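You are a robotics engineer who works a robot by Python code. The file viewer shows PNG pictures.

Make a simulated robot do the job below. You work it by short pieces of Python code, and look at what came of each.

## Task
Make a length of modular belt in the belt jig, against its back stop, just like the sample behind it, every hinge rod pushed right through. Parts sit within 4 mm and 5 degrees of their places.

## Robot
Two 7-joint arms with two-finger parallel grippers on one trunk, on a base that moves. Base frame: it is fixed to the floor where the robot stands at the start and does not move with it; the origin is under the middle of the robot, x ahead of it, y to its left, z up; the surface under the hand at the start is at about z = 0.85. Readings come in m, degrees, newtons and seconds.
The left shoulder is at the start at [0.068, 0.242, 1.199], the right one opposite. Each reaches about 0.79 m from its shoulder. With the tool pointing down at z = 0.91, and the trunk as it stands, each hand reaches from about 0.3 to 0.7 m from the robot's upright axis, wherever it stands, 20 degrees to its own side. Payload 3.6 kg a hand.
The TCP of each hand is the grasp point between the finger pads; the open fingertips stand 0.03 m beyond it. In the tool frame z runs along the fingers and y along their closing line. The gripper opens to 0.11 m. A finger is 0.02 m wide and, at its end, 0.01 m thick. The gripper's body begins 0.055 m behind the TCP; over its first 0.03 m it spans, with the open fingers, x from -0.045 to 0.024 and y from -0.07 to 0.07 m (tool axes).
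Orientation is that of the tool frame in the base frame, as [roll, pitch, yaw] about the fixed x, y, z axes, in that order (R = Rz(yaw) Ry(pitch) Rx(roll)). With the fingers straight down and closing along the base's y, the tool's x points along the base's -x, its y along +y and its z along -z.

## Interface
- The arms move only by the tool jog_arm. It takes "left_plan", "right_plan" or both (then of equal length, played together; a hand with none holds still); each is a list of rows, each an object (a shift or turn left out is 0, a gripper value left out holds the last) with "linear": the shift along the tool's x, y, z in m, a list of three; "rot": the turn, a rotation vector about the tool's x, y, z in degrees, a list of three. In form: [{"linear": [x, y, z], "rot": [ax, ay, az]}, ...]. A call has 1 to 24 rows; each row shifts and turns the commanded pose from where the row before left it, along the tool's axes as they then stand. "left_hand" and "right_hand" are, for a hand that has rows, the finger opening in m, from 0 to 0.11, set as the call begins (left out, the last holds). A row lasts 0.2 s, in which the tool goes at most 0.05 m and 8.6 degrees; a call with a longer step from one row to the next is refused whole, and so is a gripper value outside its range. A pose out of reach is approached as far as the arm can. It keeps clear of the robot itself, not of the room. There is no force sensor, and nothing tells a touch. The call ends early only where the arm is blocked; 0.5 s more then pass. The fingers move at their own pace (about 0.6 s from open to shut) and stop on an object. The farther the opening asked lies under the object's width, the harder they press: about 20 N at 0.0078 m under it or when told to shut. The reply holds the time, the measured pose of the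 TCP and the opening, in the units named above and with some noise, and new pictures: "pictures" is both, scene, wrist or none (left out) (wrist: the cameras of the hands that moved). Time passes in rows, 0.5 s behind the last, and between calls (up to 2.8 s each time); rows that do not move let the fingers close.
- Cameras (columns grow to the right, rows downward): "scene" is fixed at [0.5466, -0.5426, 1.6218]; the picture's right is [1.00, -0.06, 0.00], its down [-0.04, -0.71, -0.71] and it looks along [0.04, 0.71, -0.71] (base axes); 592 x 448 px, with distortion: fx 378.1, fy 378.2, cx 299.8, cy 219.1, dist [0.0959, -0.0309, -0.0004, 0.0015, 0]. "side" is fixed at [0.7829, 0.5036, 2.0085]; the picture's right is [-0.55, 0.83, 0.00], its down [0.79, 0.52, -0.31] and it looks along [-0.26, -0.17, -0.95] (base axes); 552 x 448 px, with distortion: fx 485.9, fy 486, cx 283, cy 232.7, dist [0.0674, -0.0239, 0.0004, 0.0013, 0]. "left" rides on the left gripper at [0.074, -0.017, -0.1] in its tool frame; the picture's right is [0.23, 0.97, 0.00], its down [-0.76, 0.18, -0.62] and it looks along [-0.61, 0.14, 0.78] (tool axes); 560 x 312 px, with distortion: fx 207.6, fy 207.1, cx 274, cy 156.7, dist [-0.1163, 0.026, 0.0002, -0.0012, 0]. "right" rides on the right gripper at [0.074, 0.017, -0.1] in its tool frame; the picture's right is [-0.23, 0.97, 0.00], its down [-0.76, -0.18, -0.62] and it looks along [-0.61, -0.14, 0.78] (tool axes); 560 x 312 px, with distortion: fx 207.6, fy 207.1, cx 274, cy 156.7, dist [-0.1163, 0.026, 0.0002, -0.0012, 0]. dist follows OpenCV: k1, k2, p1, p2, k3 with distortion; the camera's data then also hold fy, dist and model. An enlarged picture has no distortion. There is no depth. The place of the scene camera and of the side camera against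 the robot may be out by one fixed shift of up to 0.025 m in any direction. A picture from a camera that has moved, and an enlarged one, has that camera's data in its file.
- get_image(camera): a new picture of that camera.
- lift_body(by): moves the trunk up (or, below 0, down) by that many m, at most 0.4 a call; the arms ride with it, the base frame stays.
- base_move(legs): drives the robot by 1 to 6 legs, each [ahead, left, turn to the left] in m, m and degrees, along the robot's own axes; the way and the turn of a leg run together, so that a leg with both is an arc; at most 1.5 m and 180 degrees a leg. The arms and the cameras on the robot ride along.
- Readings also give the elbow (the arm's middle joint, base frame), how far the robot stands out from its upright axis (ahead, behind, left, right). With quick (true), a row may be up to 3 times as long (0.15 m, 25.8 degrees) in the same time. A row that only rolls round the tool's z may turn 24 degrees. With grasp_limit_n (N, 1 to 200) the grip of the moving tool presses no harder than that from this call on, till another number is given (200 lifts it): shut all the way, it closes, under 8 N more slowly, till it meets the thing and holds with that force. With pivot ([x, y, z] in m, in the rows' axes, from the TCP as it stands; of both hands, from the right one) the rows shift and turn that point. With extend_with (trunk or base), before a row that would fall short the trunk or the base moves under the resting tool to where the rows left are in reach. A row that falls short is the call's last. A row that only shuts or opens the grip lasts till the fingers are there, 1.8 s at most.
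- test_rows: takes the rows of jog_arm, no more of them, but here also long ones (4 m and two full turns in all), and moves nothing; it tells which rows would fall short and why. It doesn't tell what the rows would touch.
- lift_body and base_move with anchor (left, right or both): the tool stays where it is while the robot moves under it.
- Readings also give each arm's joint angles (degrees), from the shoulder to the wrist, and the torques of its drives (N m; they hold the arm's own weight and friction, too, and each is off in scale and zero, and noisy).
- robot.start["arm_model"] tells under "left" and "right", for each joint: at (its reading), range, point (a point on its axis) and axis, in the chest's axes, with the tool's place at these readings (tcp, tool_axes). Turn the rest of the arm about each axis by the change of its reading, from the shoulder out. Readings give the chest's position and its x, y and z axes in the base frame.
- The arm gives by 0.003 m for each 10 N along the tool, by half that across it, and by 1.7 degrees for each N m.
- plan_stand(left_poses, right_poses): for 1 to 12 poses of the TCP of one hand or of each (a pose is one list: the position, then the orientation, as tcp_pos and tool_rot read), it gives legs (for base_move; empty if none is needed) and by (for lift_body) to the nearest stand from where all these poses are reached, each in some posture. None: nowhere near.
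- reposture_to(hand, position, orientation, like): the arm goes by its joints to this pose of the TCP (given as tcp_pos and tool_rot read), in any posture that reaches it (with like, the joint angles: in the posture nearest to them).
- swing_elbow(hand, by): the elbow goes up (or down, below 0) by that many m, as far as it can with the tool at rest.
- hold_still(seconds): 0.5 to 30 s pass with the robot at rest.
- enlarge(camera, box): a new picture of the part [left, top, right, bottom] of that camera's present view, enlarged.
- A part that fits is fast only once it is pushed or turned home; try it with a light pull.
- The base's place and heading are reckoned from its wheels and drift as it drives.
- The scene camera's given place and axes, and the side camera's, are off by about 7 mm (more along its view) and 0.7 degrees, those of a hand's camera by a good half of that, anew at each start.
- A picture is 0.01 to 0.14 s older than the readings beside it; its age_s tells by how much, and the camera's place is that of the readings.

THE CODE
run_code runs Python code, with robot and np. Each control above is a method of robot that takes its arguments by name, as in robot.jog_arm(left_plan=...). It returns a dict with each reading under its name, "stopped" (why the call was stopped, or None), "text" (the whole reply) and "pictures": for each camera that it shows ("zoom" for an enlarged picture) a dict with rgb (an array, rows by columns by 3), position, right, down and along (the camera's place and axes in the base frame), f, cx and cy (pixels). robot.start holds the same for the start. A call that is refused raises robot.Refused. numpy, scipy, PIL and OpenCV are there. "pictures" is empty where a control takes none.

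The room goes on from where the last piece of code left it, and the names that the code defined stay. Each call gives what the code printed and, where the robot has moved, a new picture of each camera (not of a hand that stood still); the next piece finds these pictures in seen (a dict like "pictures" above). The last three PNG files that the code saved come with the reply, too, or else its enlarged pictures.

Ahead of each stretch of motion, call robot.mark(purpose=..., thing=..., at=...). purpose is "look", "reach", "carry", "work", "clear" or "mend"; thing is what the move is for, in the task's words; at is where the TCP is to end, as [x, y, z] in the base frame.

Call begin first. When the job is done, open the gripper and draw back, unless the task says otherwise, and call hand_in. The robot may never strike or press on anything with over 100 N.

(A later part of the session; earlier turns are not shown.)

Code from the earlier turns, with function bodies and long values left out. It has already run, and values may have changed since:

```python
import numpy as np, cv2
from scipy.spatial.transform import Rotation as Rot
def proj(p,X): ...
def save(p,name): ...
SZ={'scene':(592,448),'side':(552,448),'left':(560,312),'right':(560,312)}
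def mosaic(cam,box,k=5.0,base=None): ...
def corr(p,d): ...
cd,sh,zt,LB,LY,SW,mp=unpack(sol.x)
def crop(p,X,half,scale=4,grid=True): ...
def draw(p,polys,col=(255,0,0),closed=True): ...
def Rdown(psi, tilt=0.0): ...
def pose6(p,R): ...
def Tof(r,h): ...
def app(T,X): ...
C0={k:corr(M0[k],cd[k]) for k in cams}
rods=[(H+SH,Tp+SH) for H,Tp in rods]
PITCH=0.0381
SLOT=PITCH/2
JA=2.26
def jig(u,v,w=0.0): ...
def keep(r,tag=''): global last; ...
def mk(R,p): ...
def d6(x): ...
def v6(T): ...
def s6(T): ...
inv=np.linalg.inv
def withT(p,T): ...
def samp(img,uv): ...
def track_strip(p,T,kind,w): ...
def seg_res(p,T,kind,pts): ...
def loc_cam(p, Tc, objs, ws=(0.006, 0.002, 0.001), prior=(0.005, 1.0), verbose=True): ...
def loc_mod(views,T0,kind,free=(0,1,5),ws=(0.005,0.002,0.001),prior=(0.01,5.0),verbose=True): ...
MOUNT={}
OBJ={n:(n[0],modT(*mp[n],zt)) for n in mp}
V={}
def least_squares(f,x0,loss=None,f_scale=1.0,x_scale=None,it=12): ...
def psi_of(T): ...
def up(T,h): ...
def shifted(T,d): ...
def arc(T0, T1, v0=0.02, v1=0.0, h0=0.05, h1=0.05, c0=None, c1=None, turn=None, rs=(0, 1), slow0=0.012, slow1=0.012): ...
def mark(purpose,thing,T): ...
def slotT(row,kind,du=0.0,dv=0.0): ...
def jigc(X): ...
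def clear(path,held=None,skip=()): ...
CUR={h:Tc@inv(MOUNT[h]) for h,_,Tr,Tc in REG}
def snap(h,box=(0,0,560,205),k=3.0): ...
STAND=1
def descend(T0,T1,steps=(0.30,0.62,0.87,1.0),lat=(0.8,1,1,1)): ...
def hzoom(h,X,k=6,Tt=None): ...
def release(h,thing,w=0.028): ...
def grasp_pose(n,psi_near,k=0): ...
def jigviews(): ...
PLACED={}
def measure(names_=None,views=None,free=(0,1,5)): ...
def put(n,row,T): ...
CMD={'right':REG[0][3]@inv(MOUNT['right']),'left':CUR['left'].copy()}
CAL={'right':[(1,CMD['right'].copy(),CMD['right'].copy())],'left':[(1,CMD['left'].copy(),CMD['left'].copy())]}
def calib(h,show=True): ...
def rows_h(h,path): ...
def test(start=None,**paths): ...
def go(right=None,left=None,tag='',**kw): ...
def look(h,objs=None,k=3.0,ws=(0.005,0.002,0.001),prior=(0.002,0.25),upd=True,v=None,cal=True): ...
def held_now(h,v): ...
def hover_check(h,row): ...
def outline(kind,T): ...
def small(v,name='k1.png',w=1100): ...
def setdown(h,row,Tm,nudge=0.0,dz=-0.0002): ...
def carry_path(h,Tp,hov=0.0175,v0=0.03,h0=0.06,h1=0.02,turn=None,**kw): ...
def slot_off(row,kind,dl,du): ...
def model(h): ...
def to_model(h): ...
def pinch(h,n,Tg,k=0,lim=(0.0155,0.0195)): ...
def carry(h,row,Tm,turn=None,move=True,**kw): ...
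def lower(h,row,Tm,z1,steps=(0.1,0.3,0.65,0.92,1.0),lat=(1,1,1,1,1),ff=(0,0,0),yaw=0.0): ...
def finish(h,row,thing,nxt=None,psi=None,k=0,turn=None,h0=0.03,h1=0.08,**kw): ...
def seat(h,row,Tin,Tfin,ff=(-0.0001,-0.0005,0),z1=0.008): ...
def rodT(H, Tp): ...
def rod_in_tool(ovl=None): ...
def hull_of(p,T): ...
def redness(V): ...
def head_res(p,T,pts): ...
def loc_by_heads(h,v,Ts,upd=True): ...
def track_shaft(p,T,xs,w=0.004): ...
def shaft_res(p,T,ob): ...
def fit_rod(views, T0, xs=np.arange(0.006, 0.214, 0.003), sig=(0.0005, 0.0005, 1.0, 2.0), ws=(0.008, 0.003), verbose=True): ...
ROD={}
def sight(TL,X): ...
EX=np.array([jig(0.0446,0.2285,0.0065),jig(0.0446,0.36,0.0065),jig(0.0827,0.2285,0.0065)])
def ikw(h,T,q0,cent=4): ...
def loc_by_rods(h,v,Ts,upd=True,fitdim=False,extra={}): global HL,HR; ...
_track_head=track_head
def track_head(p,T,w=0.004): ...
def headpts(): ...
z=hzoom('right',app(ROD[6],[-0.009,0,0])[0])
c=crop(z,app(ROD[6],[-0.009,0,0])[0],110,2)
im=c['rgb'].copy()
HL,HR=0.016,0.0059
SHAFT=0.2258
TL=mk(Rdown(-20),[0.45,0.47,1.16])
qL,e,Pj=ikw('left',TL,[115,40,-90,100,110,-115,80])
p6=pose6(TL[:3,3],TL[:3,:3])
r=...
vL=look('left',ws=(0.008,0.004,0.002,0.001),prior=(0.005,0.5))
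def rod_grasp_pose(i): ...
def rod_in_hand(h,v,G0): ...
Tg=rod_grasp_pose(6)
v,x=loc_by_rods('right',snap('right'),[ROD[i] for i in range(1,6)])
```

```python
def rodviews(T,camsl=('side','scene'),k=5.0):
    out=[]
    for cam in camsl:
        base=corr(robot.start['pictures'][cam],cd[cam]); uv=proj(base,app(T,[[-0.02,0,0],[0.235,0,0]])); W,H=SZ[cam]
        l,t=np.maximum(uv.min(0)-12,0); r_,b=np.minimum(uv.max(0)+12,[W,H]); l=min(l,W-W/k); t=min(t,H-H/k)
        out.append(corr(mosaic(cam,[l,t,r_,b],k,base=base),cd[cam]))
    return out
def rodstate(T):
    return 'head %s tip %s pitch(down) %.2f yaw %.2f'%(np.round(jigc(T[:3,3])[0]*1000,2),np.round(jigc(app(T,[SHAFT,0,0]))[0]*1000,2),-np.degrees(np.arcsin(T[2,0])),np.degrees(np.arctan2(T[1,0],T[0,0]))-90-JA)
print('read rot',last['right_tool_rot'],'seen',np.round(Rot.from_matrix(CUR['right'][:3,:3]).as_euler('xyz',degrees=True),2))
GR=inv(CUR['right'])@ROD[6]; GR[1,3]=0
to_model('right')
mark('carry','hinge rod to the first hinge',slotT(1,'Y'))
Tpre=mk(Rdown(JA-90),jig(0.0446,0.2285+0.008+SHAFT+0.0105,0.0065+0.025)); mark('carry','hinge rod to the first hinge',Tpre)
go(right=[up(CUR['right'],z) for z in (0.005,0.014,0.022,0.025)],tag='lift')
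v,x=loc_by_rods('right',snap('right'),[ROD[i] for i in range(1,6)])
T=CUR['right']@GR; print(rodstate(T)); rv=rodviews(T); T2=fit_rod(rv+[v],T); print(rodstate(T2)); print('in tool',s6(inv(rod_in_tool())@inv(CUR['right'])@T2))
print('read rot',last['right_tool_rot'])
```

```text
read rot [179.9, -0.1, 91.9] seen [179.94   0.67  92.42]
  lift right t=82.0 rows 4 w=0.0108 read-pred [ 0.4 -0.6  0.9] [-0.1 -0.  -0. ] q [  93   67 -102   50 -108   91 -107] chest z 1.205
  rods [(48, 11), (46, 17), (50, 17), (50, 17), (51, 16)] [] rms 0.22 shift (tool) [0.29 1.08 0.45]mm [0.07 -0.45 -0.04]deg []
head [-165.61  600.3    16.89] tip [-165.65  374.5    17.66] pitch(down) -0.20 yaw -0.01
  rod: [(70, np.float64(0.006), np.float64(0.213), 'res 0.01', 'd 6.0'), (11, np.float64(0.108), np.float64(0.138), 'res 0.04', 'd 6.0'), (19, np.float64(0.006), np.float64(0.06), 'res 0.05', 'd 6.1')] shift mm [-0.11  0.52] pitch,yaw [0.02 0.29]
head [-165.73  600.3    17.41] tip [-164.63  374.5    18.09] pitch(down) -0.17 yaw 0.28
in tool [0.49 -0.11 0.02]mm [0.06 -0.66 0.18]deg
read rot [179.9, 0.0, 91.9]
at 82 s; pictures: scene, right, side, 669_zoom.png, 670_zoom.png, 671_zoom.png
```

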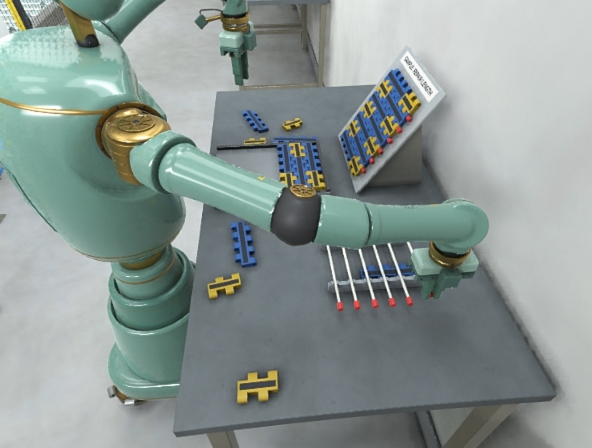

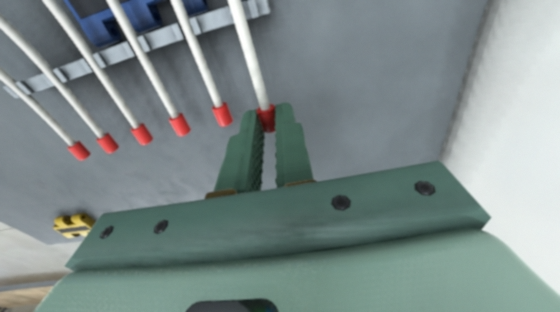

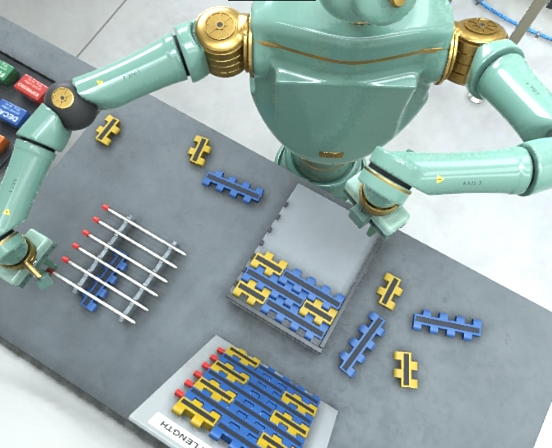

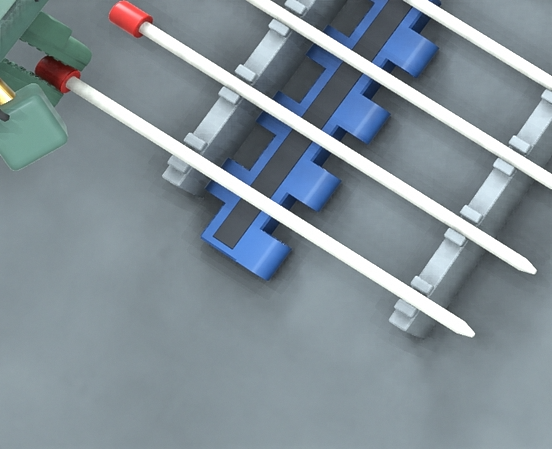

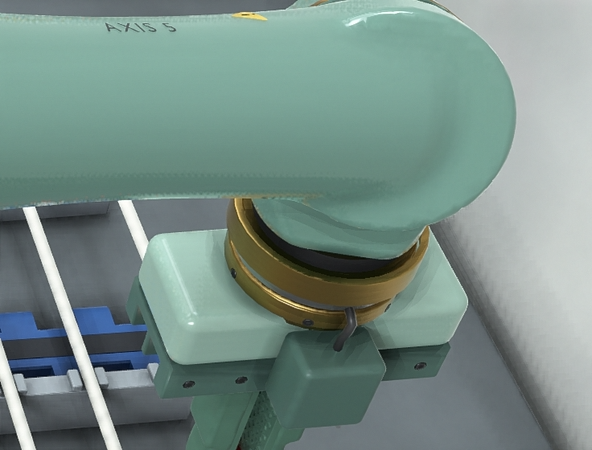

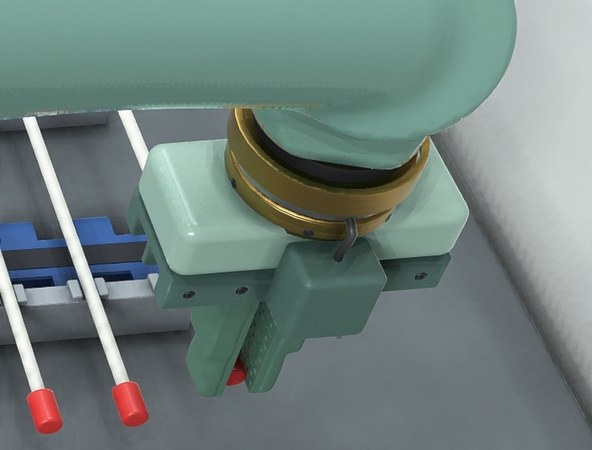

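```python
CAL['right'].pop()
import inspect
src=open('lib9.py').read()
def loc_by_rods(h,v,Ts,extra={}):
    T0=CUR[h]; x=np.zeros(6)
    for it in range(2):
        q=withT(v,T0@d6(x)@MOUNT[h]); ob=[(T,track_head(q,T)) for T in Ts]
        om={n:track_strip(q,T,k,0.003 if it==0 else 0.001) for n,(k,T) in extra.items()}; om={n:o for n,o in om.items() if len(o)>=12}
        def f(x):
            q=withT(v,T0@d6(x)@MOUNT[h])
            return np.concatenate([head_res(q,T,o)*0.3 for T,o in ob if len(o)>=15]+[seg_res(q,extra[n][1],extra[n][0],o) for n,o in om.items()]+[x[:3]/np.array([0.0015,0.0015,0.0006]),x[3:6]/np.radians(0.05)])
        s=least_squares(f,x,loss='l',f_scale=0.7); x=s.x
    print('  heads',[len(a) for T,a in ob],list(om),'rms',round(float(np.sqrt(np.median(s.fun**2))),2),'shift (tool)',s6(d6(x)))
    CUR[h]=T0@d6(x); return withT(v,CUR[h]@MOUNT[h])
def hinge(k):
    # hole centres along hinge k as the modules lie now: (u, v) in the jig
    P=[]
    for n,row in PLACED.items():
        if row not in (k,k+1): continue
        T=OBJ[n][1]; N=8 if n[0]=='B' else 4; sg=1 if row==k else -1
        for i in range(N):
            if (i%2==1)==(sg==1): P.append(jigc(app(T,[(i-N/2+0.5)*SLOT,sg*SLOT,0]))[0,:2])
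    P=np.array(sorted(P,key=lambda p:-p[1])); return P
def hingeT(k,vhead,du=0.0):
    u=hinge(k)[:,0]; return mk(Rot.from_euler('z',90+JA,degrees=True).as_matrix(),jig(np.median(u)+du,vhead,0.0065))
print(np.round((hinge(1)-[0.0446,0])*1000,2).T)
GR=rod_in_tool()@d6(np.r_[0.0005,0,0,0,0,np.radians(0.2)])
to_model('right')
VE=hinge(1)[0,1]+0.009
Tpre=hingeT(1,VE+0.012+SHAFT)@inv(GR); Tpre=mk(Rdown(psi_of(Tpre)),Tpre[:3,3])
path=arc(CUR['right'],Tpre,v0=0,c0=[-0.07,0.02,0.012],c1=[0.01,-0.04,0.03],slow1=0.006)+[Tpre]
ok=test(right=path); clear(path,app(GR,[[x,0,-0.003] for x in np.linspace(0,SHAFT,12)]))
def rod_check(k,Tguess,useleft=True):
    vs=rodviews(Tguess,camsl=('side',))
    if useleft:
        vL=look('left',ws=(0.002,0.001),objs=OBJ,v=snap('left',box=(0,0,420,200),k=4.0),cal=False); vs.append(vL)
    T=fit_rod(vs,Tguess); print('  ',rodstate(T)); return T,vs
if ok:
    mark('carry','hinge rod to the first hinge',Tpre); go(right=path,tag='rod pre')
    v=look('right',cal=False); T,vs=rod_check(1,CUR['right']@GR); print('in tool',s6(inv(GR)@inv(CUR['right'])@T))
    ax=[app(T,[[0,0,0],[SHAFT,0,0]])]
    save(np.hstack([draw(crop(p,app(T,[SHAFT,0,0])[0],70,3),ax)['rgb'] for p in vs]),'k1.png')
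```

```text
[[1.2000e-01 1.0000e-02 2.4000e-01 1.3000e-01 3.7000e-01 6.0000e-02
  4.9000e-01 9.0000e-02 8.4000e-01 1.2000e-01 7.4000e-01 1.5000e-01]
 [2.1927e+02 1.9968e+02 1.8117e+02 1.6158e+02 1.4307e+02 1.2437e+02
  1.0497e+02 8.6270e+01 6.6450e+01 4.8170e+01 2.8350e+01 1.0070e+01]]
  test {'right': 10} every row is in reach
  clearance mm [14, 17, 20, 22, 22, 19, 13, 6, -10, -10]
  rod pre right t=84.5 rows 10 w=0.0108 read-pred [ 1.4  0.6 -0.3] [-0.1  -0.1  -0.24] q [  91   88 -101  122 -126   89  -53] chest z 1.205
  loc: {'B1': (76, 0.09), 'Y3': (94, 0.14), 'B7': (142, 0.05)}
  seen-pred (tool) [0.04 0.39 -0.76]mm [-0.08 -0.02 0.14]deg  true-read [-2.34 -0.71 -1.04] [0.07 0.13 0.52]
  loc: {'B1': (172, 0.17), 'B5': (172, 0.18), 'B6': (102, 0.17), 'Y3': (94, 0.11), 'Y6': (94, 0.16), 'Y7': (94, 0.13), 'B4': (88, 0.12), 'Y2': (36, 0.08), 'Y1': (56, 0.1), 'B2': (109, 0.13), 'B3': (133, 0.24), 'Y5': (94, 0.12)}
  seen-pred (tool) [-0.37 -0.37 -0.49]mm [0.01 0.04 -0.01]deg  true-read [-2.8  -0.53 -1.35] [-0.01 -0.    0.29]
  rod: [(60, np.float64(0.036), np.float64(0.213), 'res 0.01', 'd 6.1'), (70, np.float64(0.006), np.float64(0.213), 'res 0.02', 'd 6.0')] shift mm [ 0.25 -0.5 ] pitch,yaw [ 0.01 -0.11]
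   head [ 44.54 466.04   6.76] tip [ 43.54 240.24   6.61] pitch(down) 0.04 yaw -0.25
in tool [0.00 0.25 -0.50]mm [0.00 0.01 -0.11]deg
at 84 s; pictures: scene, right, side, k1.png
```

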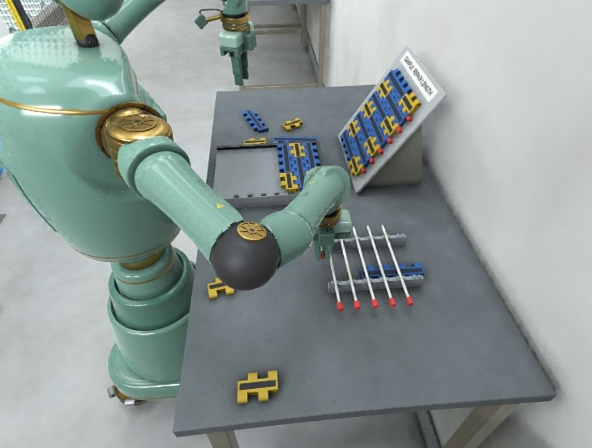

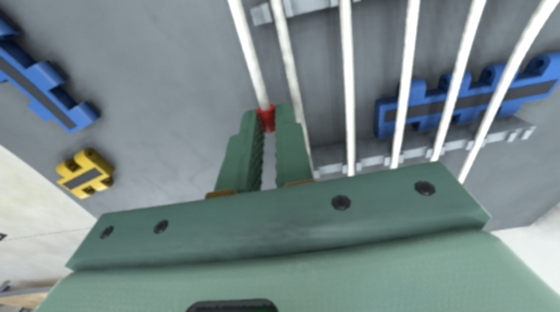

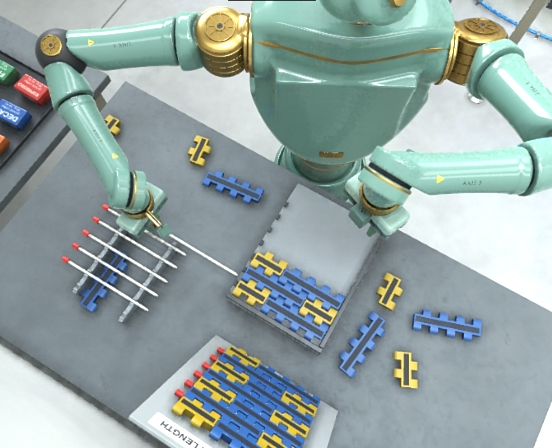

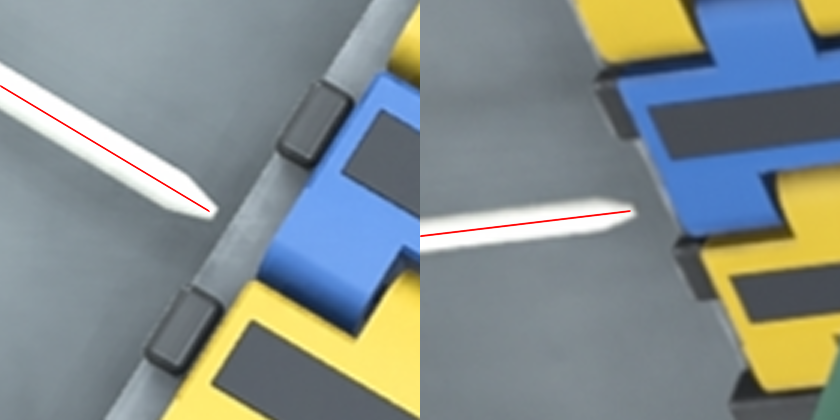

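```python
SHAFT=0.2264; WH=0.0066
def hingeT(k,vhead,du=0.0):
    u=hinge(k)[:,0]; return mk(Rot.from_euler('z',90+JA,degrees=True).as_matrix(),jig(np.median(u)+du,vhead,WH))
def feed(k,T,vhead,vmax=0.012,first=0.005,gain=1.0,tag='feed'):
    # T: the rod as measured now; bring it onto the hinge line within the first rows, and on to vhead
    G=inv(CUR['right'])@T; v0=jigc(T[:3,3])[0,1]; L=v0-vhead
    def tool(vh):
        Hh=hingeT(k,vh); ax=np.cross(T[:3,0],Hh[:3,0]); Rn=Rot.from_rotvec(ax*gain).as_matrix()@T[:3,:3]
        return mk(Rn,Hh[:3,3])@inv(G)
    n=max(2,int(np.ceil((L-first)/vmax))+1); x=np.linspace(0,1,n+1)[1:]
    w=np.ones(n); w[-1]=0.35; w[0]=0.8; ss=first+(L-first)*np.cumsum(w)/w.sum()
    path=[tool(v0-first)]+[tool(v0-s_) for s_ in ss]
    print('  first step',s6(inv(CUR['right'])@path[0]))
    go(right=path,tag=tag); return G
mark('work','hinge rod into the first hinge',hingeT(1,0.2385)@inv(GR))
G=feed(1,T,VE-0.016+SHAFT,vmax=0.008,first=0.004)
T,vs=rod_check(1,CUR['right']@G); measure(['Y2','B2'],views=vs)
save(np.hstack([crop(p,jig(0.0446,0.225,0.0065),70,3)['rgb'] for p in vs]),'k1.png')
```

```text
first step [3.98 -0.18 0.16]mm [0.00 0.04 -0.25]deg
  feed right t=85.7 rows 5 w=0.0108 read-pred [-0.3 -0.3  0.5] [-0.04  0.1   0.25] q [  90   83 -100  122 -127   90  -49] chest z 1.205
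  loc: {'B1': (172, 0.16), 'B5': (172, 0.17), 'B6': (102, 0.15), 'Y3': (94, 0.09), 'Y6': (94, 0.15), 'Y7': (94, 0.14), 'B4': (88, 0.12), 'Y2': (36, 0.12), 'Y1': (56, 0.1), 'B2': (109, 0.12), 'B3': (134, 0.24), 'Y5': (94, 0.12)}
  seen-pred (tool) [-0.04 0.06 -0.00]mm [0.00 0.01 -0.00]deg  true-read [-2.75 -0.59 -1.34] [-0.01  0.    0.3 ]
  rod: [(57, np.float64(0.039), np.float64(0.207), 'res 0.01', 'd 6.1'), (67, np.float64(0.006), np.float64(0.204), 'res 0.03', 'd 6.0')] shift mm [-0.44 -0.3 ] pitch,yaw [-0.16  0.07]
   head [ 44.3  438.67   6.3 ] tip [ 44.57 212.27   6.93] pitch(down) -0.16 yaw 0.07
  mod: [[30, 33, 0, 14], [13, 9, 0, 14]] [0.08, 0.23] shift [-0.12 0.02 0.00]mm [0.00 0.00 0.02]deg
    Y2 row 1 vs slot [1.18 0.06 0.00]mm [0.00 0.00 0.19]deg
  mod: [[18, 22, 0, 14], [41, 40, 14, 14]] [0.18, 0.06] shift [-0.04 -0.06 0.00]mm [0.00 0.00 -0.04]deg
    B2 row 2 vs slot [0.60 0.27 0.00]mm [0.00 0.00 0.15]deg
at 86 s; pictures: scene, right, side, k1.png
```

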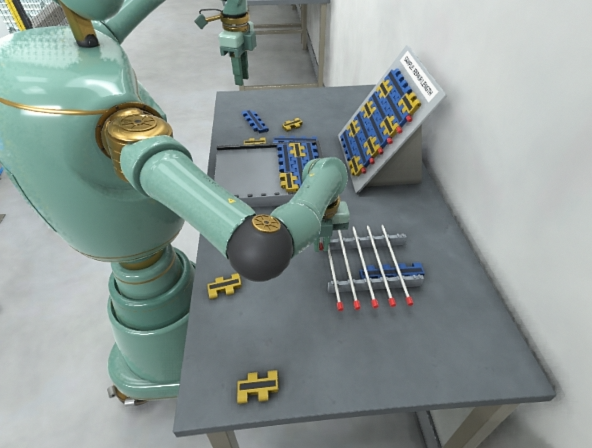

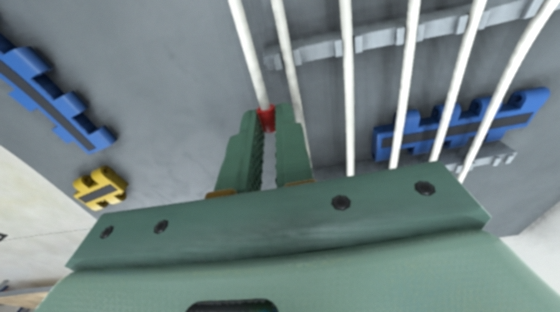

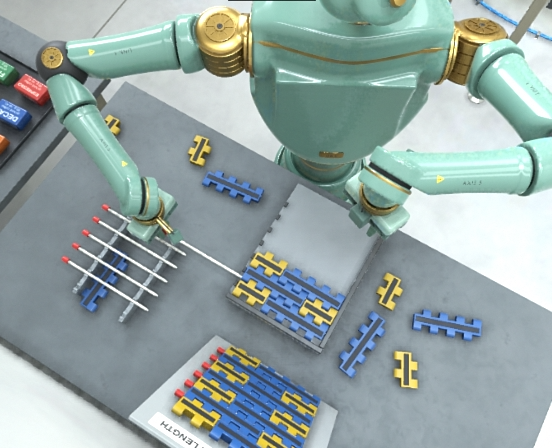

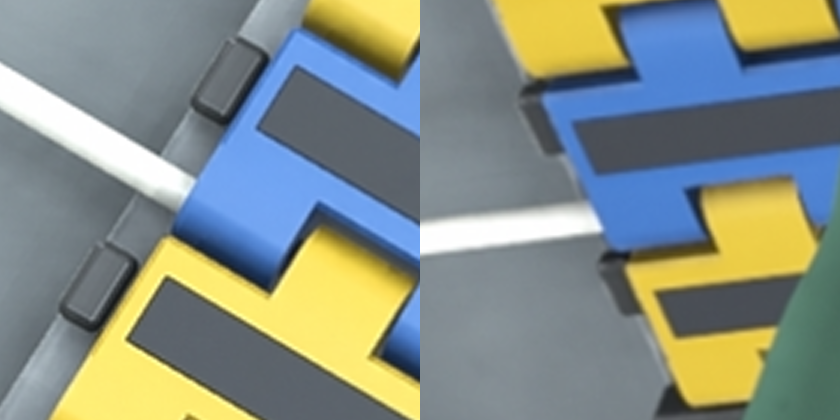

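```python
def head_in_tool(v):
    # how far the head's front face stands out, from the red edge beside the shaft
    vt=withT(v,MOUNT['right']); G0=rod_in_tool(); xs=np.arange(-0.006,0.006,0.0001)
    r=np.mean([redness(samp(vt['rgb'],proj(vt,app(G0,np.c_[xs,np.full(len(xs),y),np.full(len(xs),-0.0038)]))[None]))[0] for y in (-0.0042,0.0042)],0)
    k=np.where(r>0.5*np.percentile(r,90))[0]; return xs[k[-1]] if len(k) else None
print('at grasp',head_in_tool(V['g6']))
G=feed(1,T,0.335,vmax=0.018,first=0.008,gain=0.5)
v=look('right',cal=False,upd=False,objs={n:OBJ[n] for n in OBJ if n not in PLACED}); print('head',head_in_tool(v))
T,vs=rod_check(1,CUR['right']@G); measure(views=vs); small(v,w=700)
```

```text
at grasp 0.0006000000000000172
  first step [8.03 -0.47 -0.31]mm [-0.00 -0.08 0.03]deg
  feed right t=87.6 rows 8 w=0.0108 read-pred [-0.5 -0.4 -1.7] [-0.02  0.    0.03] q [  89   65  -97  118 -129   94  -36] chest z 1.205
  loc: {'B1': (149, 0.05), 'B7': (33, 0.04)}
  seen-pred (tool) [0.35 -0.41 0.61]mm [-0.01 -0.02 -0.21]deg  true-read [-1.94  0.36 -0.11] [0.11 0.02 0.45]
head 0.0008000000000000177
  loc: {'B1': (172, 0.16), 'B5': (172, 0.16), 'B6': (102, 0.18), 'Y3': (94, 0.09), 'Y6': (94, 0.13), 'Y7': (94, 0.14), 'B4': (89, 0.1), 'Y2': (37, 0.19), 'Y1': (56, 0.15), 'B2': (109, 0.13), 'B3': (134, 0.25), 'Y5': (94, 0.14)}
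  seen-pred (tool) [0.18 0.09 0.08]mm [-0.01 -0.03 0.01]deg  true-read [-2.89 -0.55 -1.43] [-0.01 -0.03  0.29]
  rod: [(21, np.float64(0.006), np.float64(0.105), 'res 0.02', 'd 6.0'), (33, np.float64(0.006), np.float64(0.102), 'res 0.03', 'd 5.9')] shift mm [ 0.61 -0.4 ] pitch,yaw [-0.22  0.01]
   head [ 45.36 335.     6.2 ] tip [ 45.52 108.6    7.39] pitch(down) -0.30 yaw 0.04
  mod: [[44, 48, 0, 14], [43, 46, 0, 0]] [0.13, 0.16] shift [-0.09 0.03 0.00]mm [0.00 0.00 -0.09]deg
    B4 row 1 vs slot [0.29 0.12 0.00]mm [0.00 0.00 -0.05]deg
  mod: [[33, 33, 14, 14], [13, 10, 0, 14]] [0.09, 0.09] shift [0.08 0.19 0.00]mm [0.00 0.00 -0.14]deg
    Y2 row 1 vs slot [1.27 0.24 0.00]mm [0.00 0.00 0.05]deg
  mod: [[0, 0, 0, 0], [22, 20, 0, 14]] [None, 0.08] shift [-0.00 -0.13 0.00]mm [0.00 0.00 -0.01]deg
    Y1 row 2 vs slot [1.17 0.63 0.00]mm [0.00 0.00 -0.16]deg
  mod: [[71, 72, 8, 14], [41, 40, 14, 14]] [0.15, 0.17] shift [0.02 0.03 0.00]mm [0.00 0.00 0.01]deg
    B2 row 2 vs slot [0.62 0.31 0.00]mm [0.00 0.00 0.16]deg
  mod: [[21, 25, 0, 14], [54, 52, 14, 14]] [0.13, 0.08] shift [-0.01 -0.09 0.00]mm [0.00 0.00 -0.08]deg
    B3 row 3 vs slot [0.36 0.25 0.00]mm [0.00 0.00 -0.17]deg
  mod: [[33, 33, 14, 14], [33, 33, 14, 14]] [0.14, 0.08] shift [-0.05 -0.05 0.00]mm [0.00 0.00 0.02]deg
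    Y5 row 3 vs slot [0.34 0.55 0.00]mm [0.00 0.00 0.07]deg
at 88 s; pictures: scene, right, side, k1.png
```

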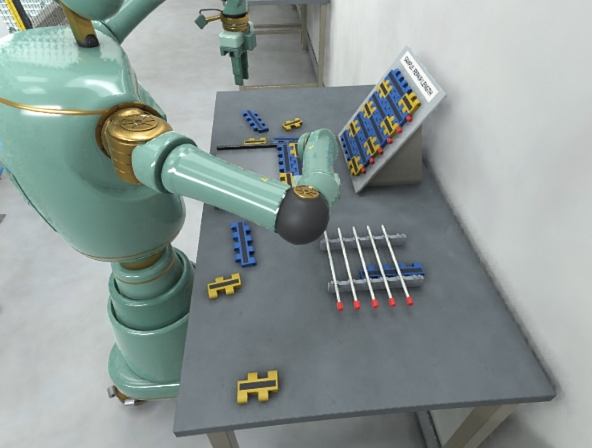

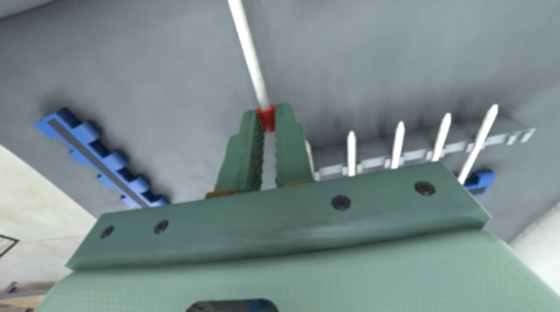

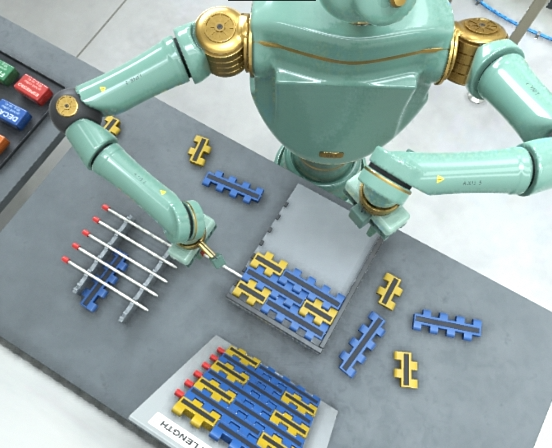

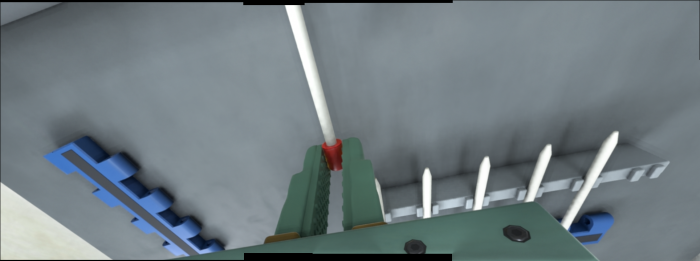

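```python
G=feed(1,T,0.2398,vmax=0.018,first=0.008,gain=0.0)
v=look('right',cal=False,ws=(0.003,0.001)); print('head',head_in_tool(v)); print('finger front at',np.round(jigc(app(CUR['right'],[0.01,0,0.025]))*1000,2))
measure(views=[v]+jigviews()[:1]); small(v,w=900)
```

```text
first step [8.00 0.51 -0.41]mm [0.00 -0.00 0.00]deg
  feed right t=89.3 rows 7 w=0.0108 read-pred [1.1 0.6 1.5] [0.1 0.  0. ] q [  90   48  -97  108 -128   96  -29] chest z 1.2041
  loc: {'B1': (53, 0.2), 'Y2': (57, 0.31), 'B2': (68, 0.84), 'Y5': (76, 0.51)}
  seen-pred (tool) [0.87 -0.26 0.07]mm [-0.26 -0.51 -0.26]deg  true-read [-2.74  0.33 -0.77] [-0.47 -0.26  0.5 ]
head 0.0005000000000000169
finger front at [[ 44.6  240.15   7.64]]
  mod: [[0, 0, 0, 0], [72, 72, 14, 14]] [None, 0.15] shift [0.09 -0.02 0.00]mm [0.00 0.00 0.08]deg
    B4 row 1 vs slot [0.37 0.10 0.00]mm [0.00 0.00 0.04]deg
  mod: [[22, 21, 0, 14], [24, 33, 14, 14]] [0.18, 0.46] shift [-0.02 -0.00 0.00]mm [0.00 0.00 -0.11]deg
    Y2 row 1 vs slot [1.25 0.24 0.00]mm [0.00 0.00 -0.06]deg
  mod: [[0, 0, 0, 0], [33, 33, 14, 14]] [None, 0.09] shift [-0.12 -0.33 0.00]mm [0.00 0.00 0.76]deg
    Y1 row 2 vs slot [1.06 0.30 0.00]mm [0.00 0.00 0.60]deg
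  mod: [[28, 26, 0, 14], [72, 48, 14, 7]] [0.14, 0.22] shift [0.11 -0.37 0.00]mm [0.00 0.00 -0.22]deg
    B2 row 2 vs slot [0.74 -0.06 0.00]mm [0.00 0.00 -0.06]deg
  mod: [[0, 0, 0, 0], [72, 72, 14, 14]] [None, 0.16] shift [-0.01 0.12 0.00]mm [0.00 0.00 0.08]deg
    B3 row 3 vs slot [0.34 0.36 0.00]mm [0.00 0.00 -0.09]deg
  mod: [[32, 30, 0, 14], [33, 33, 14, 14]] [0.3, 0.11] shift [-0.01 0.11 0.00]mm [0.00 0.00 -0.25]deg
    Y5 row 3 vs slot [0.33 0.66 0.00]mm [0.00 0.00 -0.18]deg
at 89 s; pictures: scene, right, side, k1.png
```

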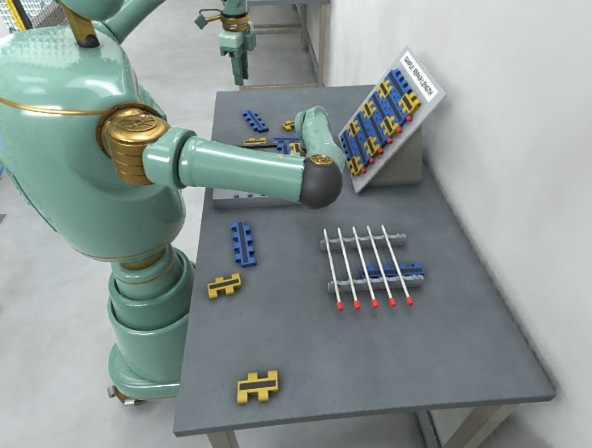

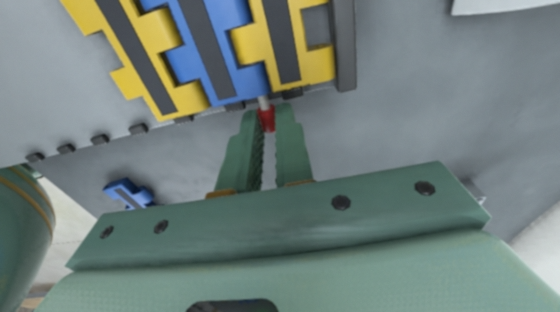

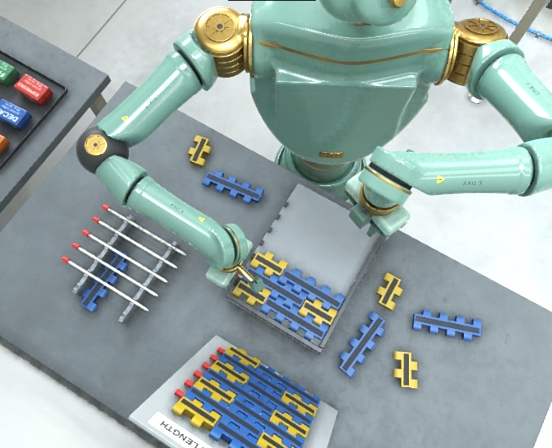

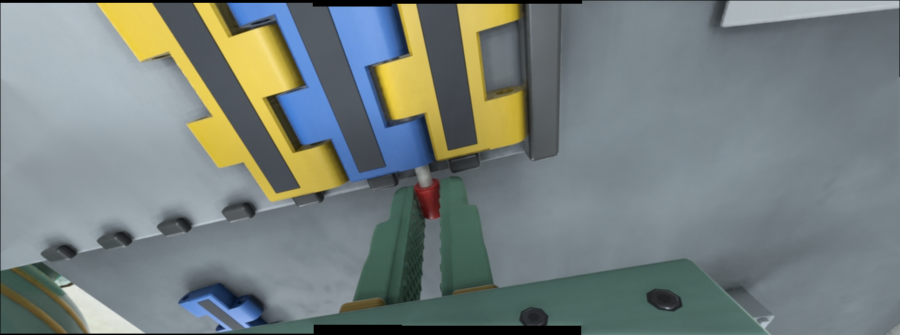

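```python
def along(T,d): return T@d6(np.r_[d,0,0,0,0,0])
def head_v(views,k,vguess):
    T=hingeT(k,vguess)
    for it in range(2):
        ob=[(p,track_head(p,T)) for p in views]; ob=[o for o in ob if len(o[1])>=8]
        s_=least_squares(lambda x:np.concatenate([head_res(p,T@d6(np.r_[x,0,0,0]),o) for p,o in ob]+[x[1:]/0.0002]),np.zeros(3),loss='l',f_scale=0.7); T=T@d6(np.r_[s_.x,0,0,0])
    J=jigc(T[:3,3])[0]; print('  head front at',np.round(J*1000,2),'belt edge',round((hinge(k)[0,1]+0.009)*1000,2),[len(o) for p,o in ob],'res',round(float(np.median(abs(s_.fun))),2)); return J[1]
def push_home(k,over=0.0005):
    to_model('right'); T0=CUR['right'].copy()
    mark('work',f'hinge rod {k}: push its head home',along(T0,-0.004))
    go(right=[T0,along(T0,-0.007),along(T0,-0.0155),along(T0,-0.018)],right_hand=0.02,tag='behind')
    v=look('right',cal=False,ws=(0.003,0.001),prior=(0.002,0.1)); vh=head_v([v],k,0.24)
    f=jigc(app(CUR['right'],[0.01,0,0.025]))[0]; gap=f[1]-(vh+HL); print('  gap to head %.2f mm'%(gap*1000),np.round(f*1000,1)); assert 0.001<gap<0.006
    d=f[1]-(hinge(k)[0,1]+0.009+HL)+over; T0=CUR['right'].copy()
    go(right=[T0]+[along(T0,d*x) for x in (0.25,0.6,0.88,1.0)],right_hand=0.0,tag='push')
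    v=look('right',cal=False,ws=(0.003,0.001),prior=(0.002,0.1)); vh=head_v([v],k,hinge(k)[0,1]+0.009); print('  finger front',np.round(jigc(app(CUR['right'],[0.01,0,0.025]))[0]*1000,2)); return v
v=push_home(1)
z=hzoom('right',jig(0.0446,0.232,0.0065),k=5); small(z,w=600)
```

```text
behind right t=90.6 rows 4 w=0.0197 read-pred [-1.2  1.  -0.3] [ 0.1 -0.1  0. ] q [  90   51  -98  111 -128   95  -30] chest z 1.2041
  loc: {'B1': (71, 0.18), 'Y2': (40, 0.12), 'B2': (50, 0.14), 'Y5': (59, 0.21)}
  seen-pred (tool) [1.34 0.56 -0.31]mm [-0.17 -0.14 -0.14]deg  true-read [-1.67 -0.24 -0.83] [-0.18  0.02  0.52]
  head front at [ 44.97 239.09   5.94] belt edge 228.26 [50] res 0.27
  gap to head 2.46 mm [ 44.8 257.6   7.4]
  push right t=92.2 rows 5 w=0.0 read-pred [ 2.4 -2.2  1. ] [-0.1  0.1 -0. ] q [  90   48  -97  109 -128   96  -29] chest z 1.2041
  loc: {'B1': (59, 0.16), 'Y2': (53, 0.07), 'B2': (62, 0.11), 'Y5': (71, 0.17)}
  seen-pred (tool) [-1.32 1.17 -0.63]mm [-0.02 -0.14 0.03]deg  true-read [-2.93  0.68 -1.24] [-0.21 -0.1   0.49]
  head front at [ 44.22 228.45   6.33] belt edge 228.26 [45] res 0.26
  finger front [ 43.65 245.13   8.  ]
at 92 s; pictures: scene, right, side, k1.png
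```

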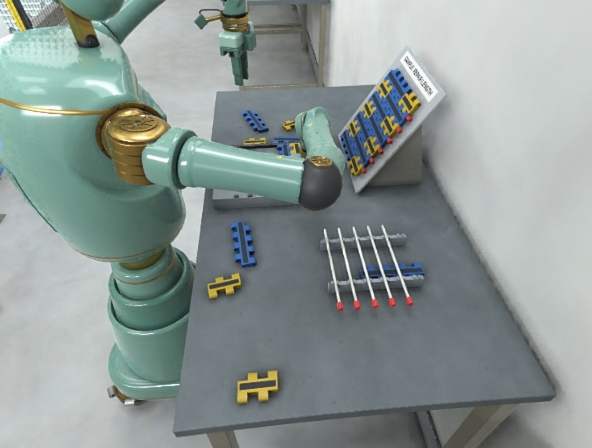

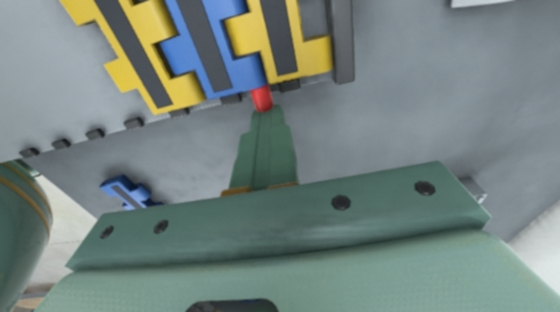

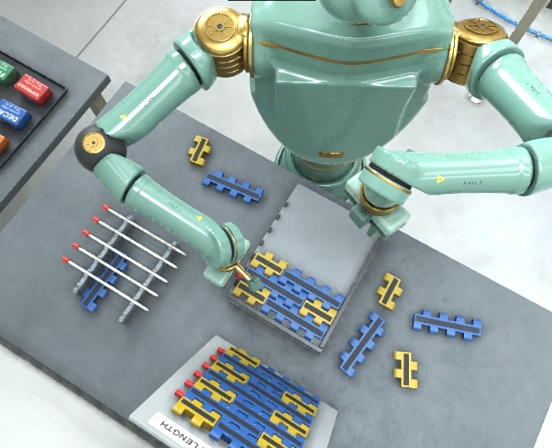

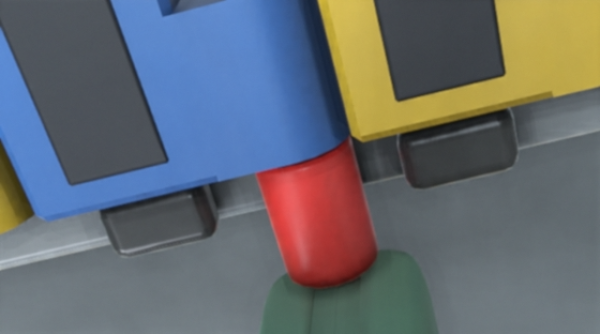

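```python
del ROD[6]
def to_rod(i,frm='push',left=None,turn=1,**kw):
    to_model('right'); Tg=rod_grasp_pose(i)
    if frm=='push': path=arc(CUR['right'],up(Tg,0.022),v0=0,c0=[0.002,-0.07,0.05],c1=[0,0.02,0.06])
    else: path=arc(CUR['right'],up(Tg,0.022),v0=0.018,h0=0.03,h1=0.08,turn=turn)
    ok=test(right=path) if left is None else test(right=path,left=left+[left[-1]]*(len(path)-len(left))); clear(path); assert ok
    if frm!='push': release('right',frm)
    mark('reach','hinge rod',Tg); go(right=path,left=left,right_hand=0.028,tag=f'to rod{i}',**kw)
    v=loc_by_rods('right',snap('right'),list(ROD.values()),extra={n:OBJ[n] for n in OBJ if n not in PLACED}); print('  to grasp',s6(inv(CUR['right'])@Tg)); return Tg,v
def grip_rod(i,Tg):
    global GR
    CUR['right']=mk(model('right')[:3,:3],CUR['right'][:3,3]); d=v6(inv(CUR['right'])@Tg); assert np.abs(d[:2]).max()<0.005
    go(right=descend(CUR['right'],Tg,steps=(0.3,0.68,0.92,1.0),lat=(0.9,1,1,1)),tag='down')
    r=go(right=[CUR['right']],right_hand=0.0,tag='close'); assert 0.009<r['right_width']<0.013
    v=snap('right',box=(140,0,400,150)); G=rod_in_hand('right',v,rod_in_tool()); x=head_in_tool(v); print('  head out',x); assert abs(x)<0.003
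    del ROD[i]; GR=rod_in_tool()@d6(np.r_[x,0,0,0,0,np.radians(0.15)]); return v
def rod_to_hinge(k,c0=(-0.05,0.01,0.025),c1=(0.01,-0.04,0.03)):
    global VE
    to_model('right'); VE=hinge(k)[0,1]+0.009; print('  holes',np.round((hinge(k)[:,0]-0.0065-PITCH*k)*1000,2))
    Tpre=hingeT(k,VE+0.012+SHAFT)@inv(GR); Tpre=mk(Rdown(psi_of(Tpre)),Tpre[:3,3])
    path=arc(CUR['right'],Tpre,v0=0.014,c0=c0,c1=c1,slow1=0.006)+[Tpre]
    ok=test(right=path); clear(path,app(GR,[[x,0,-0.003] for x in np.linspace(0,SHAFT-0.008,12)])); assert ok
    mark('carry',f'hinge rod to hinge {k}',Tpre); go(right=path,tag='rod pre')
    T,vs=rod_check(k,CUR['right']@GR); print('  aim',rodstate(hingeT(k,VE+0.012+SHAFT)))
    save(np.hstack([draw(crop(p,app(T,[SHAFT,0,0])[0],60,3),[app(T,[[0,0,0],[SHAFT,0,0]])])['rgb'] for p in vs]),'k1.png'); return T
_loc_cam=loc_cam
def loc_cam(p,Tc,objs,ws=(0.006,0.002,0.001),prior=(0.005,1.0),verbose=True):
    T=_loc_cam(p,Tc,objs,ws,prior,verbose=False); q=withT(p,T); ob={n:track_strip(q,To,k,0.001) for n,(k,To) in objs.items()}
    rs={n:float(np.sqrt(np.median(seg_res(q,objs[n][1],objs[n][0],o)**2))) for n,o in ob.items() if len(o)>=12}
    print('  loc:',len(rs),'modules, median %.2f'%np.median(list(rs.values()) or [-1]),{n:round(r,2) for n,r in rs.items() if r>0.45}); return T
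def measure(names_=None,views=None,free=(0,1,5)):
    views=views or jigviews(); out=[]
    for n in (names_ or PLACED):
        k,T=OBJ[n]; T2=loc_mod(views,T,k,free=free,ws=(0.003,0.001),prior=(0.001,0.5),verbose=False); OBJ[n]=(k,T2); e=v6(inv(slotT(PLACED[n],k))@T2)
        out.append('%s r%d (%.2f %.2f %.2fdeg)'%(n,PLACED[n],e[0]*1e3,e[1]*1e3,np.degrees(e[5])))
    print('  ','; '.join(out)); return views
Tg,v=to_rod(5); vs=measure(); head_v(vs,1,0.2283)
v=grip_rod(5,Tg)
T=rod_to_hinge(2)
```

```text
test {'right': 12} every row is in reach
  clearance mm [48, 58, 68, 37, 43, 46, 48, 46, 41, 32, 20, 10]
  to rod5 right t=95.1 rows 12 w=0.0279 read-pred [-3.1  1.  -2.3] [ 0.05  0.1  -0.04] q [  91   76  -97   66 -113   91  -99] chest z 1.2041
  heads [50, 50, 51, 49, 50] [] rms 0.1 shift (tool) [-0.69 1.40 -0.44]mm [0.02 -0.00 -0.02]deg
  to grasp [0.69 -1.39 22.44]mm [-0.02 0.00 0.02]deg
   B4 r1 (0.40 0.09 0.05deg); Y2 r1 (1.43 0.00 0.01deg); Y1 r2 (1.05 0.28 0.60deg); B2 r2 (0.84 -0.18 0.10deg); B3 r3 (0.37 0.34 -0.09deg); Y5 r3 (0.42 0.59 0.05deg)
  head front at [ 44.04 228.72   6.1 ] belt edge 228.1 [47, 44] res 0.08
  down right t=96.2 rows 4 w=0.0279 read-pred [ 0.2 -1.2  0.3] [-0.1 -0.1  0. ] q [  90   75 -101   65 -109   86  -98] chest z 1.2054
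  close right t=96.8 rows 1 w=0.0108 read-pred [ 0.3  1.  -0.6] [-0.   0.1 -0. ] q [  90   75 -101   65 -109   86  -98] chest z 1.2054
  in hand: n 29 d 6.10 side/yaw [0.00 0.09 0.00]mm [0.00 0.00 -0.04]deg
  head out -0.0006999999999999862
  holes [ 0.57 -0.26  0.6  -0.2   0.44 -0.13  0.39 -0.06  0.33  0.18  0.27  0.58]
  test {'right': 10} every row is in reach
  clearance mm [0, 9, 16, 21, 22, 19, 14, 46, 41, 41]
  rod pre right t=99.3 rows 10 w=0.0108 read-pred [-0.2 -0.2 -1.2] [ 0.31 -0.19 -0.29] q [  87   92 -100  130 -129   89  -47] chest z 1.2054
  loc: 12 modules, median 0.15 {}
  seen-pred (tool) [0.28 -0.05 0.29]mm [0.01 0.03 -0.00]deg  true-read [-2.77 -0.6  -1.31] [-0.01 -0.    0.29]
  rod: [(61, np.float64(0.033), np.float64(0.213), 'res 0.01', 'd 6.0'), (70, np.float64(0.006), np.float64(0.213), 'res 0.03', 'd 5.9')] shift mm [-0.71  0.07] pitch,yaw [-0.32 -0.5 ]
   head [ 82.29 466.94   6.67] tip [ 80.33 240.55   7.94] pitch(down) -0.32 yaw -0.50
  aim head [ 83.   466.94   6.6 ] tip [ 83.   240.54   6.6 ] pitch(down) -0.00 yaw 0.00
at 99 s; pictures: scene, right, side, k1.png
```

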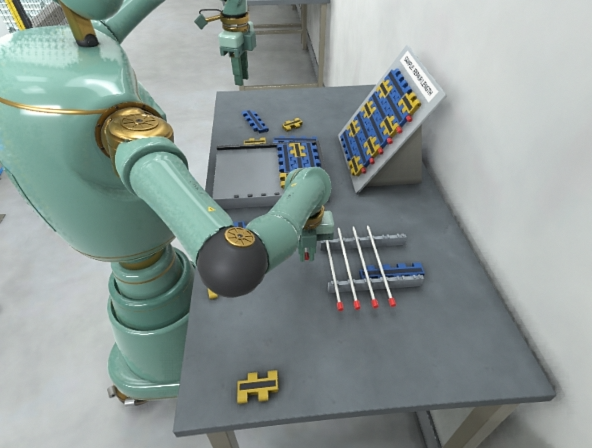

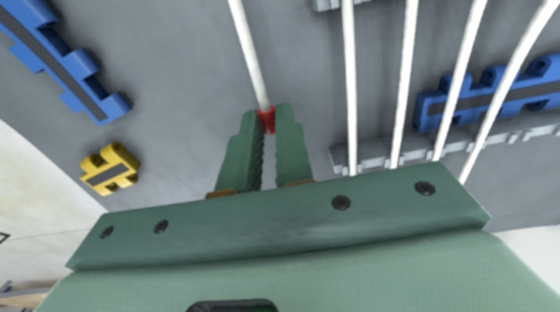

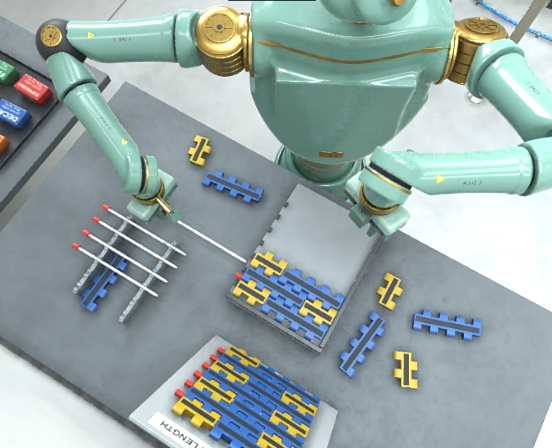

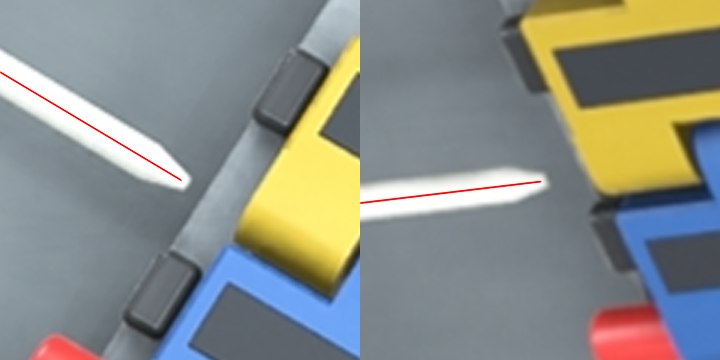

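```python
mark('work','hinge rod into hinge 2',hingeT(2,0.2398)@inv(GR))
G=feed(2,T,VE+0.004+SHAFT,vmax=0.004,first=0.003)
T,vs=rod_check(2,CUR['right']@G)
save(np.hstack([crop(p,app(T,[SHAFT,0,0])[0],50,3)['rgb'] for p in vs]),'k1.png')
```

```text
first step [3.13 -0.63 0.01]mm [-0.00 -0.32 -0.50]deg
  feed right t=100.2 rows 4 w=0.0108 read-pred [ 0.7 -0.3  1.9] [-0.28 -0.01  0.  ] q [  87   90  -99  130 -130   90  -46] chest z 1.2054
  loc: 12 modules, median 0.14 {}
  seen-pred (tool) [0.03 0.18 0.07]mm [0.01 -0.00 -0.01]deg  true-read [-2.83 -0.63 -1.38] [-0.02 -0.    0.3 ]
  rod: [(60, np.float64(0.036), np.float64(0.213), 'res 0.01', 'd 6.0'), (70, np.float64(0.006), np.float64(0.213), 'res 0.02', 'd 5.9')] shift mm [-0.08  0.71] pitch,yaw [ 0.21 -0.04]
   head [ 82.91 458.94   7.31] tip [ 82.74 232.54   6.47] pitch(down) 0.21 yaw -0.04
at 100 s; pictures: scene, right, side, k1.png
```

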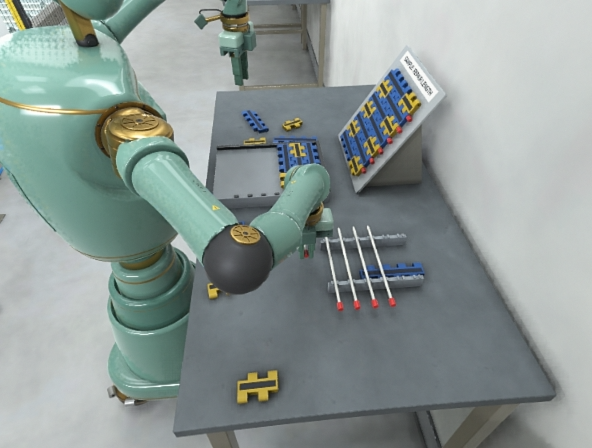

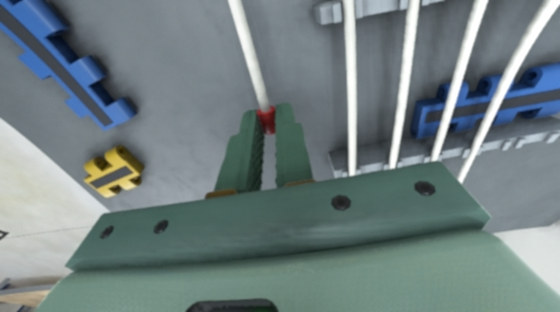

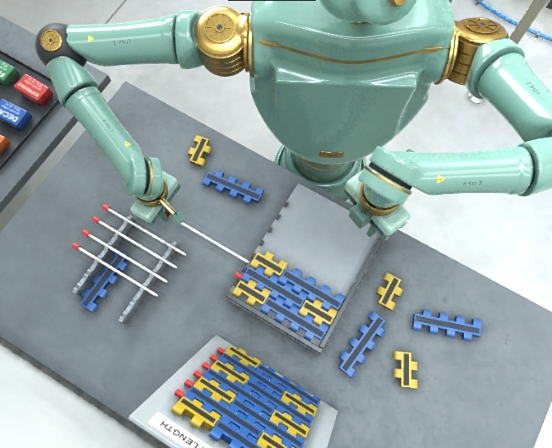

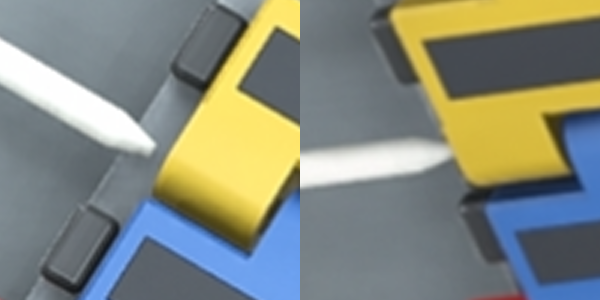

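```python
def stroke(k,T,vend=0.2398):
    v0=jigc(T[:3,3])[0,1]; L=v0-vend; Hh=hingeT(k,v0); ax=Hh[:3,0]
    et=app(Hh,[SHAFT,0,0])[0]-app(T,[SHAFT,0,0])[0]; eh=Hh[:3,3]-T[:3,3]; et-=ax*(et@ax); eh-=ax*(eh@ax)
    assert np.linalg.norm(et)<0.0016 and np.linalg.norm(eh-et)<0.0022,(et,eh)
    w=np.array([0.003,0.006,0.010,0.015]+[0.02]*8+[0.016,0.010,0.004]); ss=np.cumsum(w); ss[3:]=ss[2]+(ss[3:]-ss[2])*(L-ss[2])/(ss[-1]-ss[2])
    path=[shifted(CUR['right'],ax*s_+et+(eh-et)*s_/L) for s_ in ss]
    assert test(right=path); go(right=path,tag='stroke')
    v=look('right',cal=False,ws=(0.003,0.001),prior=(0.002,0.1)); x=head_in_tool(v); print('  head out',x,'finger front',np.round(jigc(app(CUR['right'],[0.01,0,0.025]))[0]*1000,2))
    assert abs(x-(GR[0,3]-rod_in_tool()[0,3]))<0.002, 'rod slipped'
    return v
v=stroke(2,T)
v=push_home(2,over=0.0013)
z=hzoom('right',jig(0.0827,0.232,0.0065),k=4); small(z,w=600)
```

```text
test {'right': 15} every row is in reach
  stroke right t=103.7 rows 15 w=0.0108 read-pred [-1.5  0.5  0.3] [ 0.2   0.11 -0.  ] q [  91   47 -100  116 -129   95  -21] chest z 1.2059
  loc: 4 modules, median 1.09 {'B1': 0.52, 'Y2': 1.09, 'B2': 1.08, 'Y5': 2.58}
  seen-pred (tool) [-1.05 1.99 2.63]mm [2.00 2.85 -0.01]deg  true-read [-0.3  -1.44 -3.46] [2.64 2.2  0.71]
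  head out -0.0008999999999999867 finger front [ 82.67 239.43   3.73]
  behind right t=105.0 rows 4 w=0.0199 read-pred [ 0.4 -0.3 -0.5] [-0.   0.   0.1] q [  91   51 -100  118 -129   94  -22] chest z 1.2059
  loc: 4 modules, median 0.35 {'B2': 2.99}
  seen-pred (tool) [0.24 0.49 0.22]mm [-0.02 0.15 0.10]deg  true-read [-2.13  0.11 -0.54] [0.03 0.08 0.5 ]
  head front at [ 82.94 238.1    5.76] belt edge 228.54 [50] res 0.18
  gap to head 3.19 mm [ 83.2 257.3   5.7]
  push right t=106.7 rows 5 w=0.0 read-pred [0.8 1.  1.2] [ 0.  0. -0.] q [  91   48 -100  116 -129   95  -21] chest z 1.2059
  loc: 4 modules, median 1.11 {'B1': 0.62, 'Y2': 0.9, 'B2': 1.31, 'Y5': 2.75}
  seen-pred (tool) [-1.63 1.78 2.09]mm [2.03 2.66 -0.17]deg  true-read [-1.09 -2.4  -3.78] [2.6  2.21 0.67]
  head front at [ 82.19 227.14   5.15] belt edge 228.54 [47] res 0.33
  finger front [ 82.35 243.72   4.1 ]
at 107 s; pictures: scene, right, side, k1.png
```

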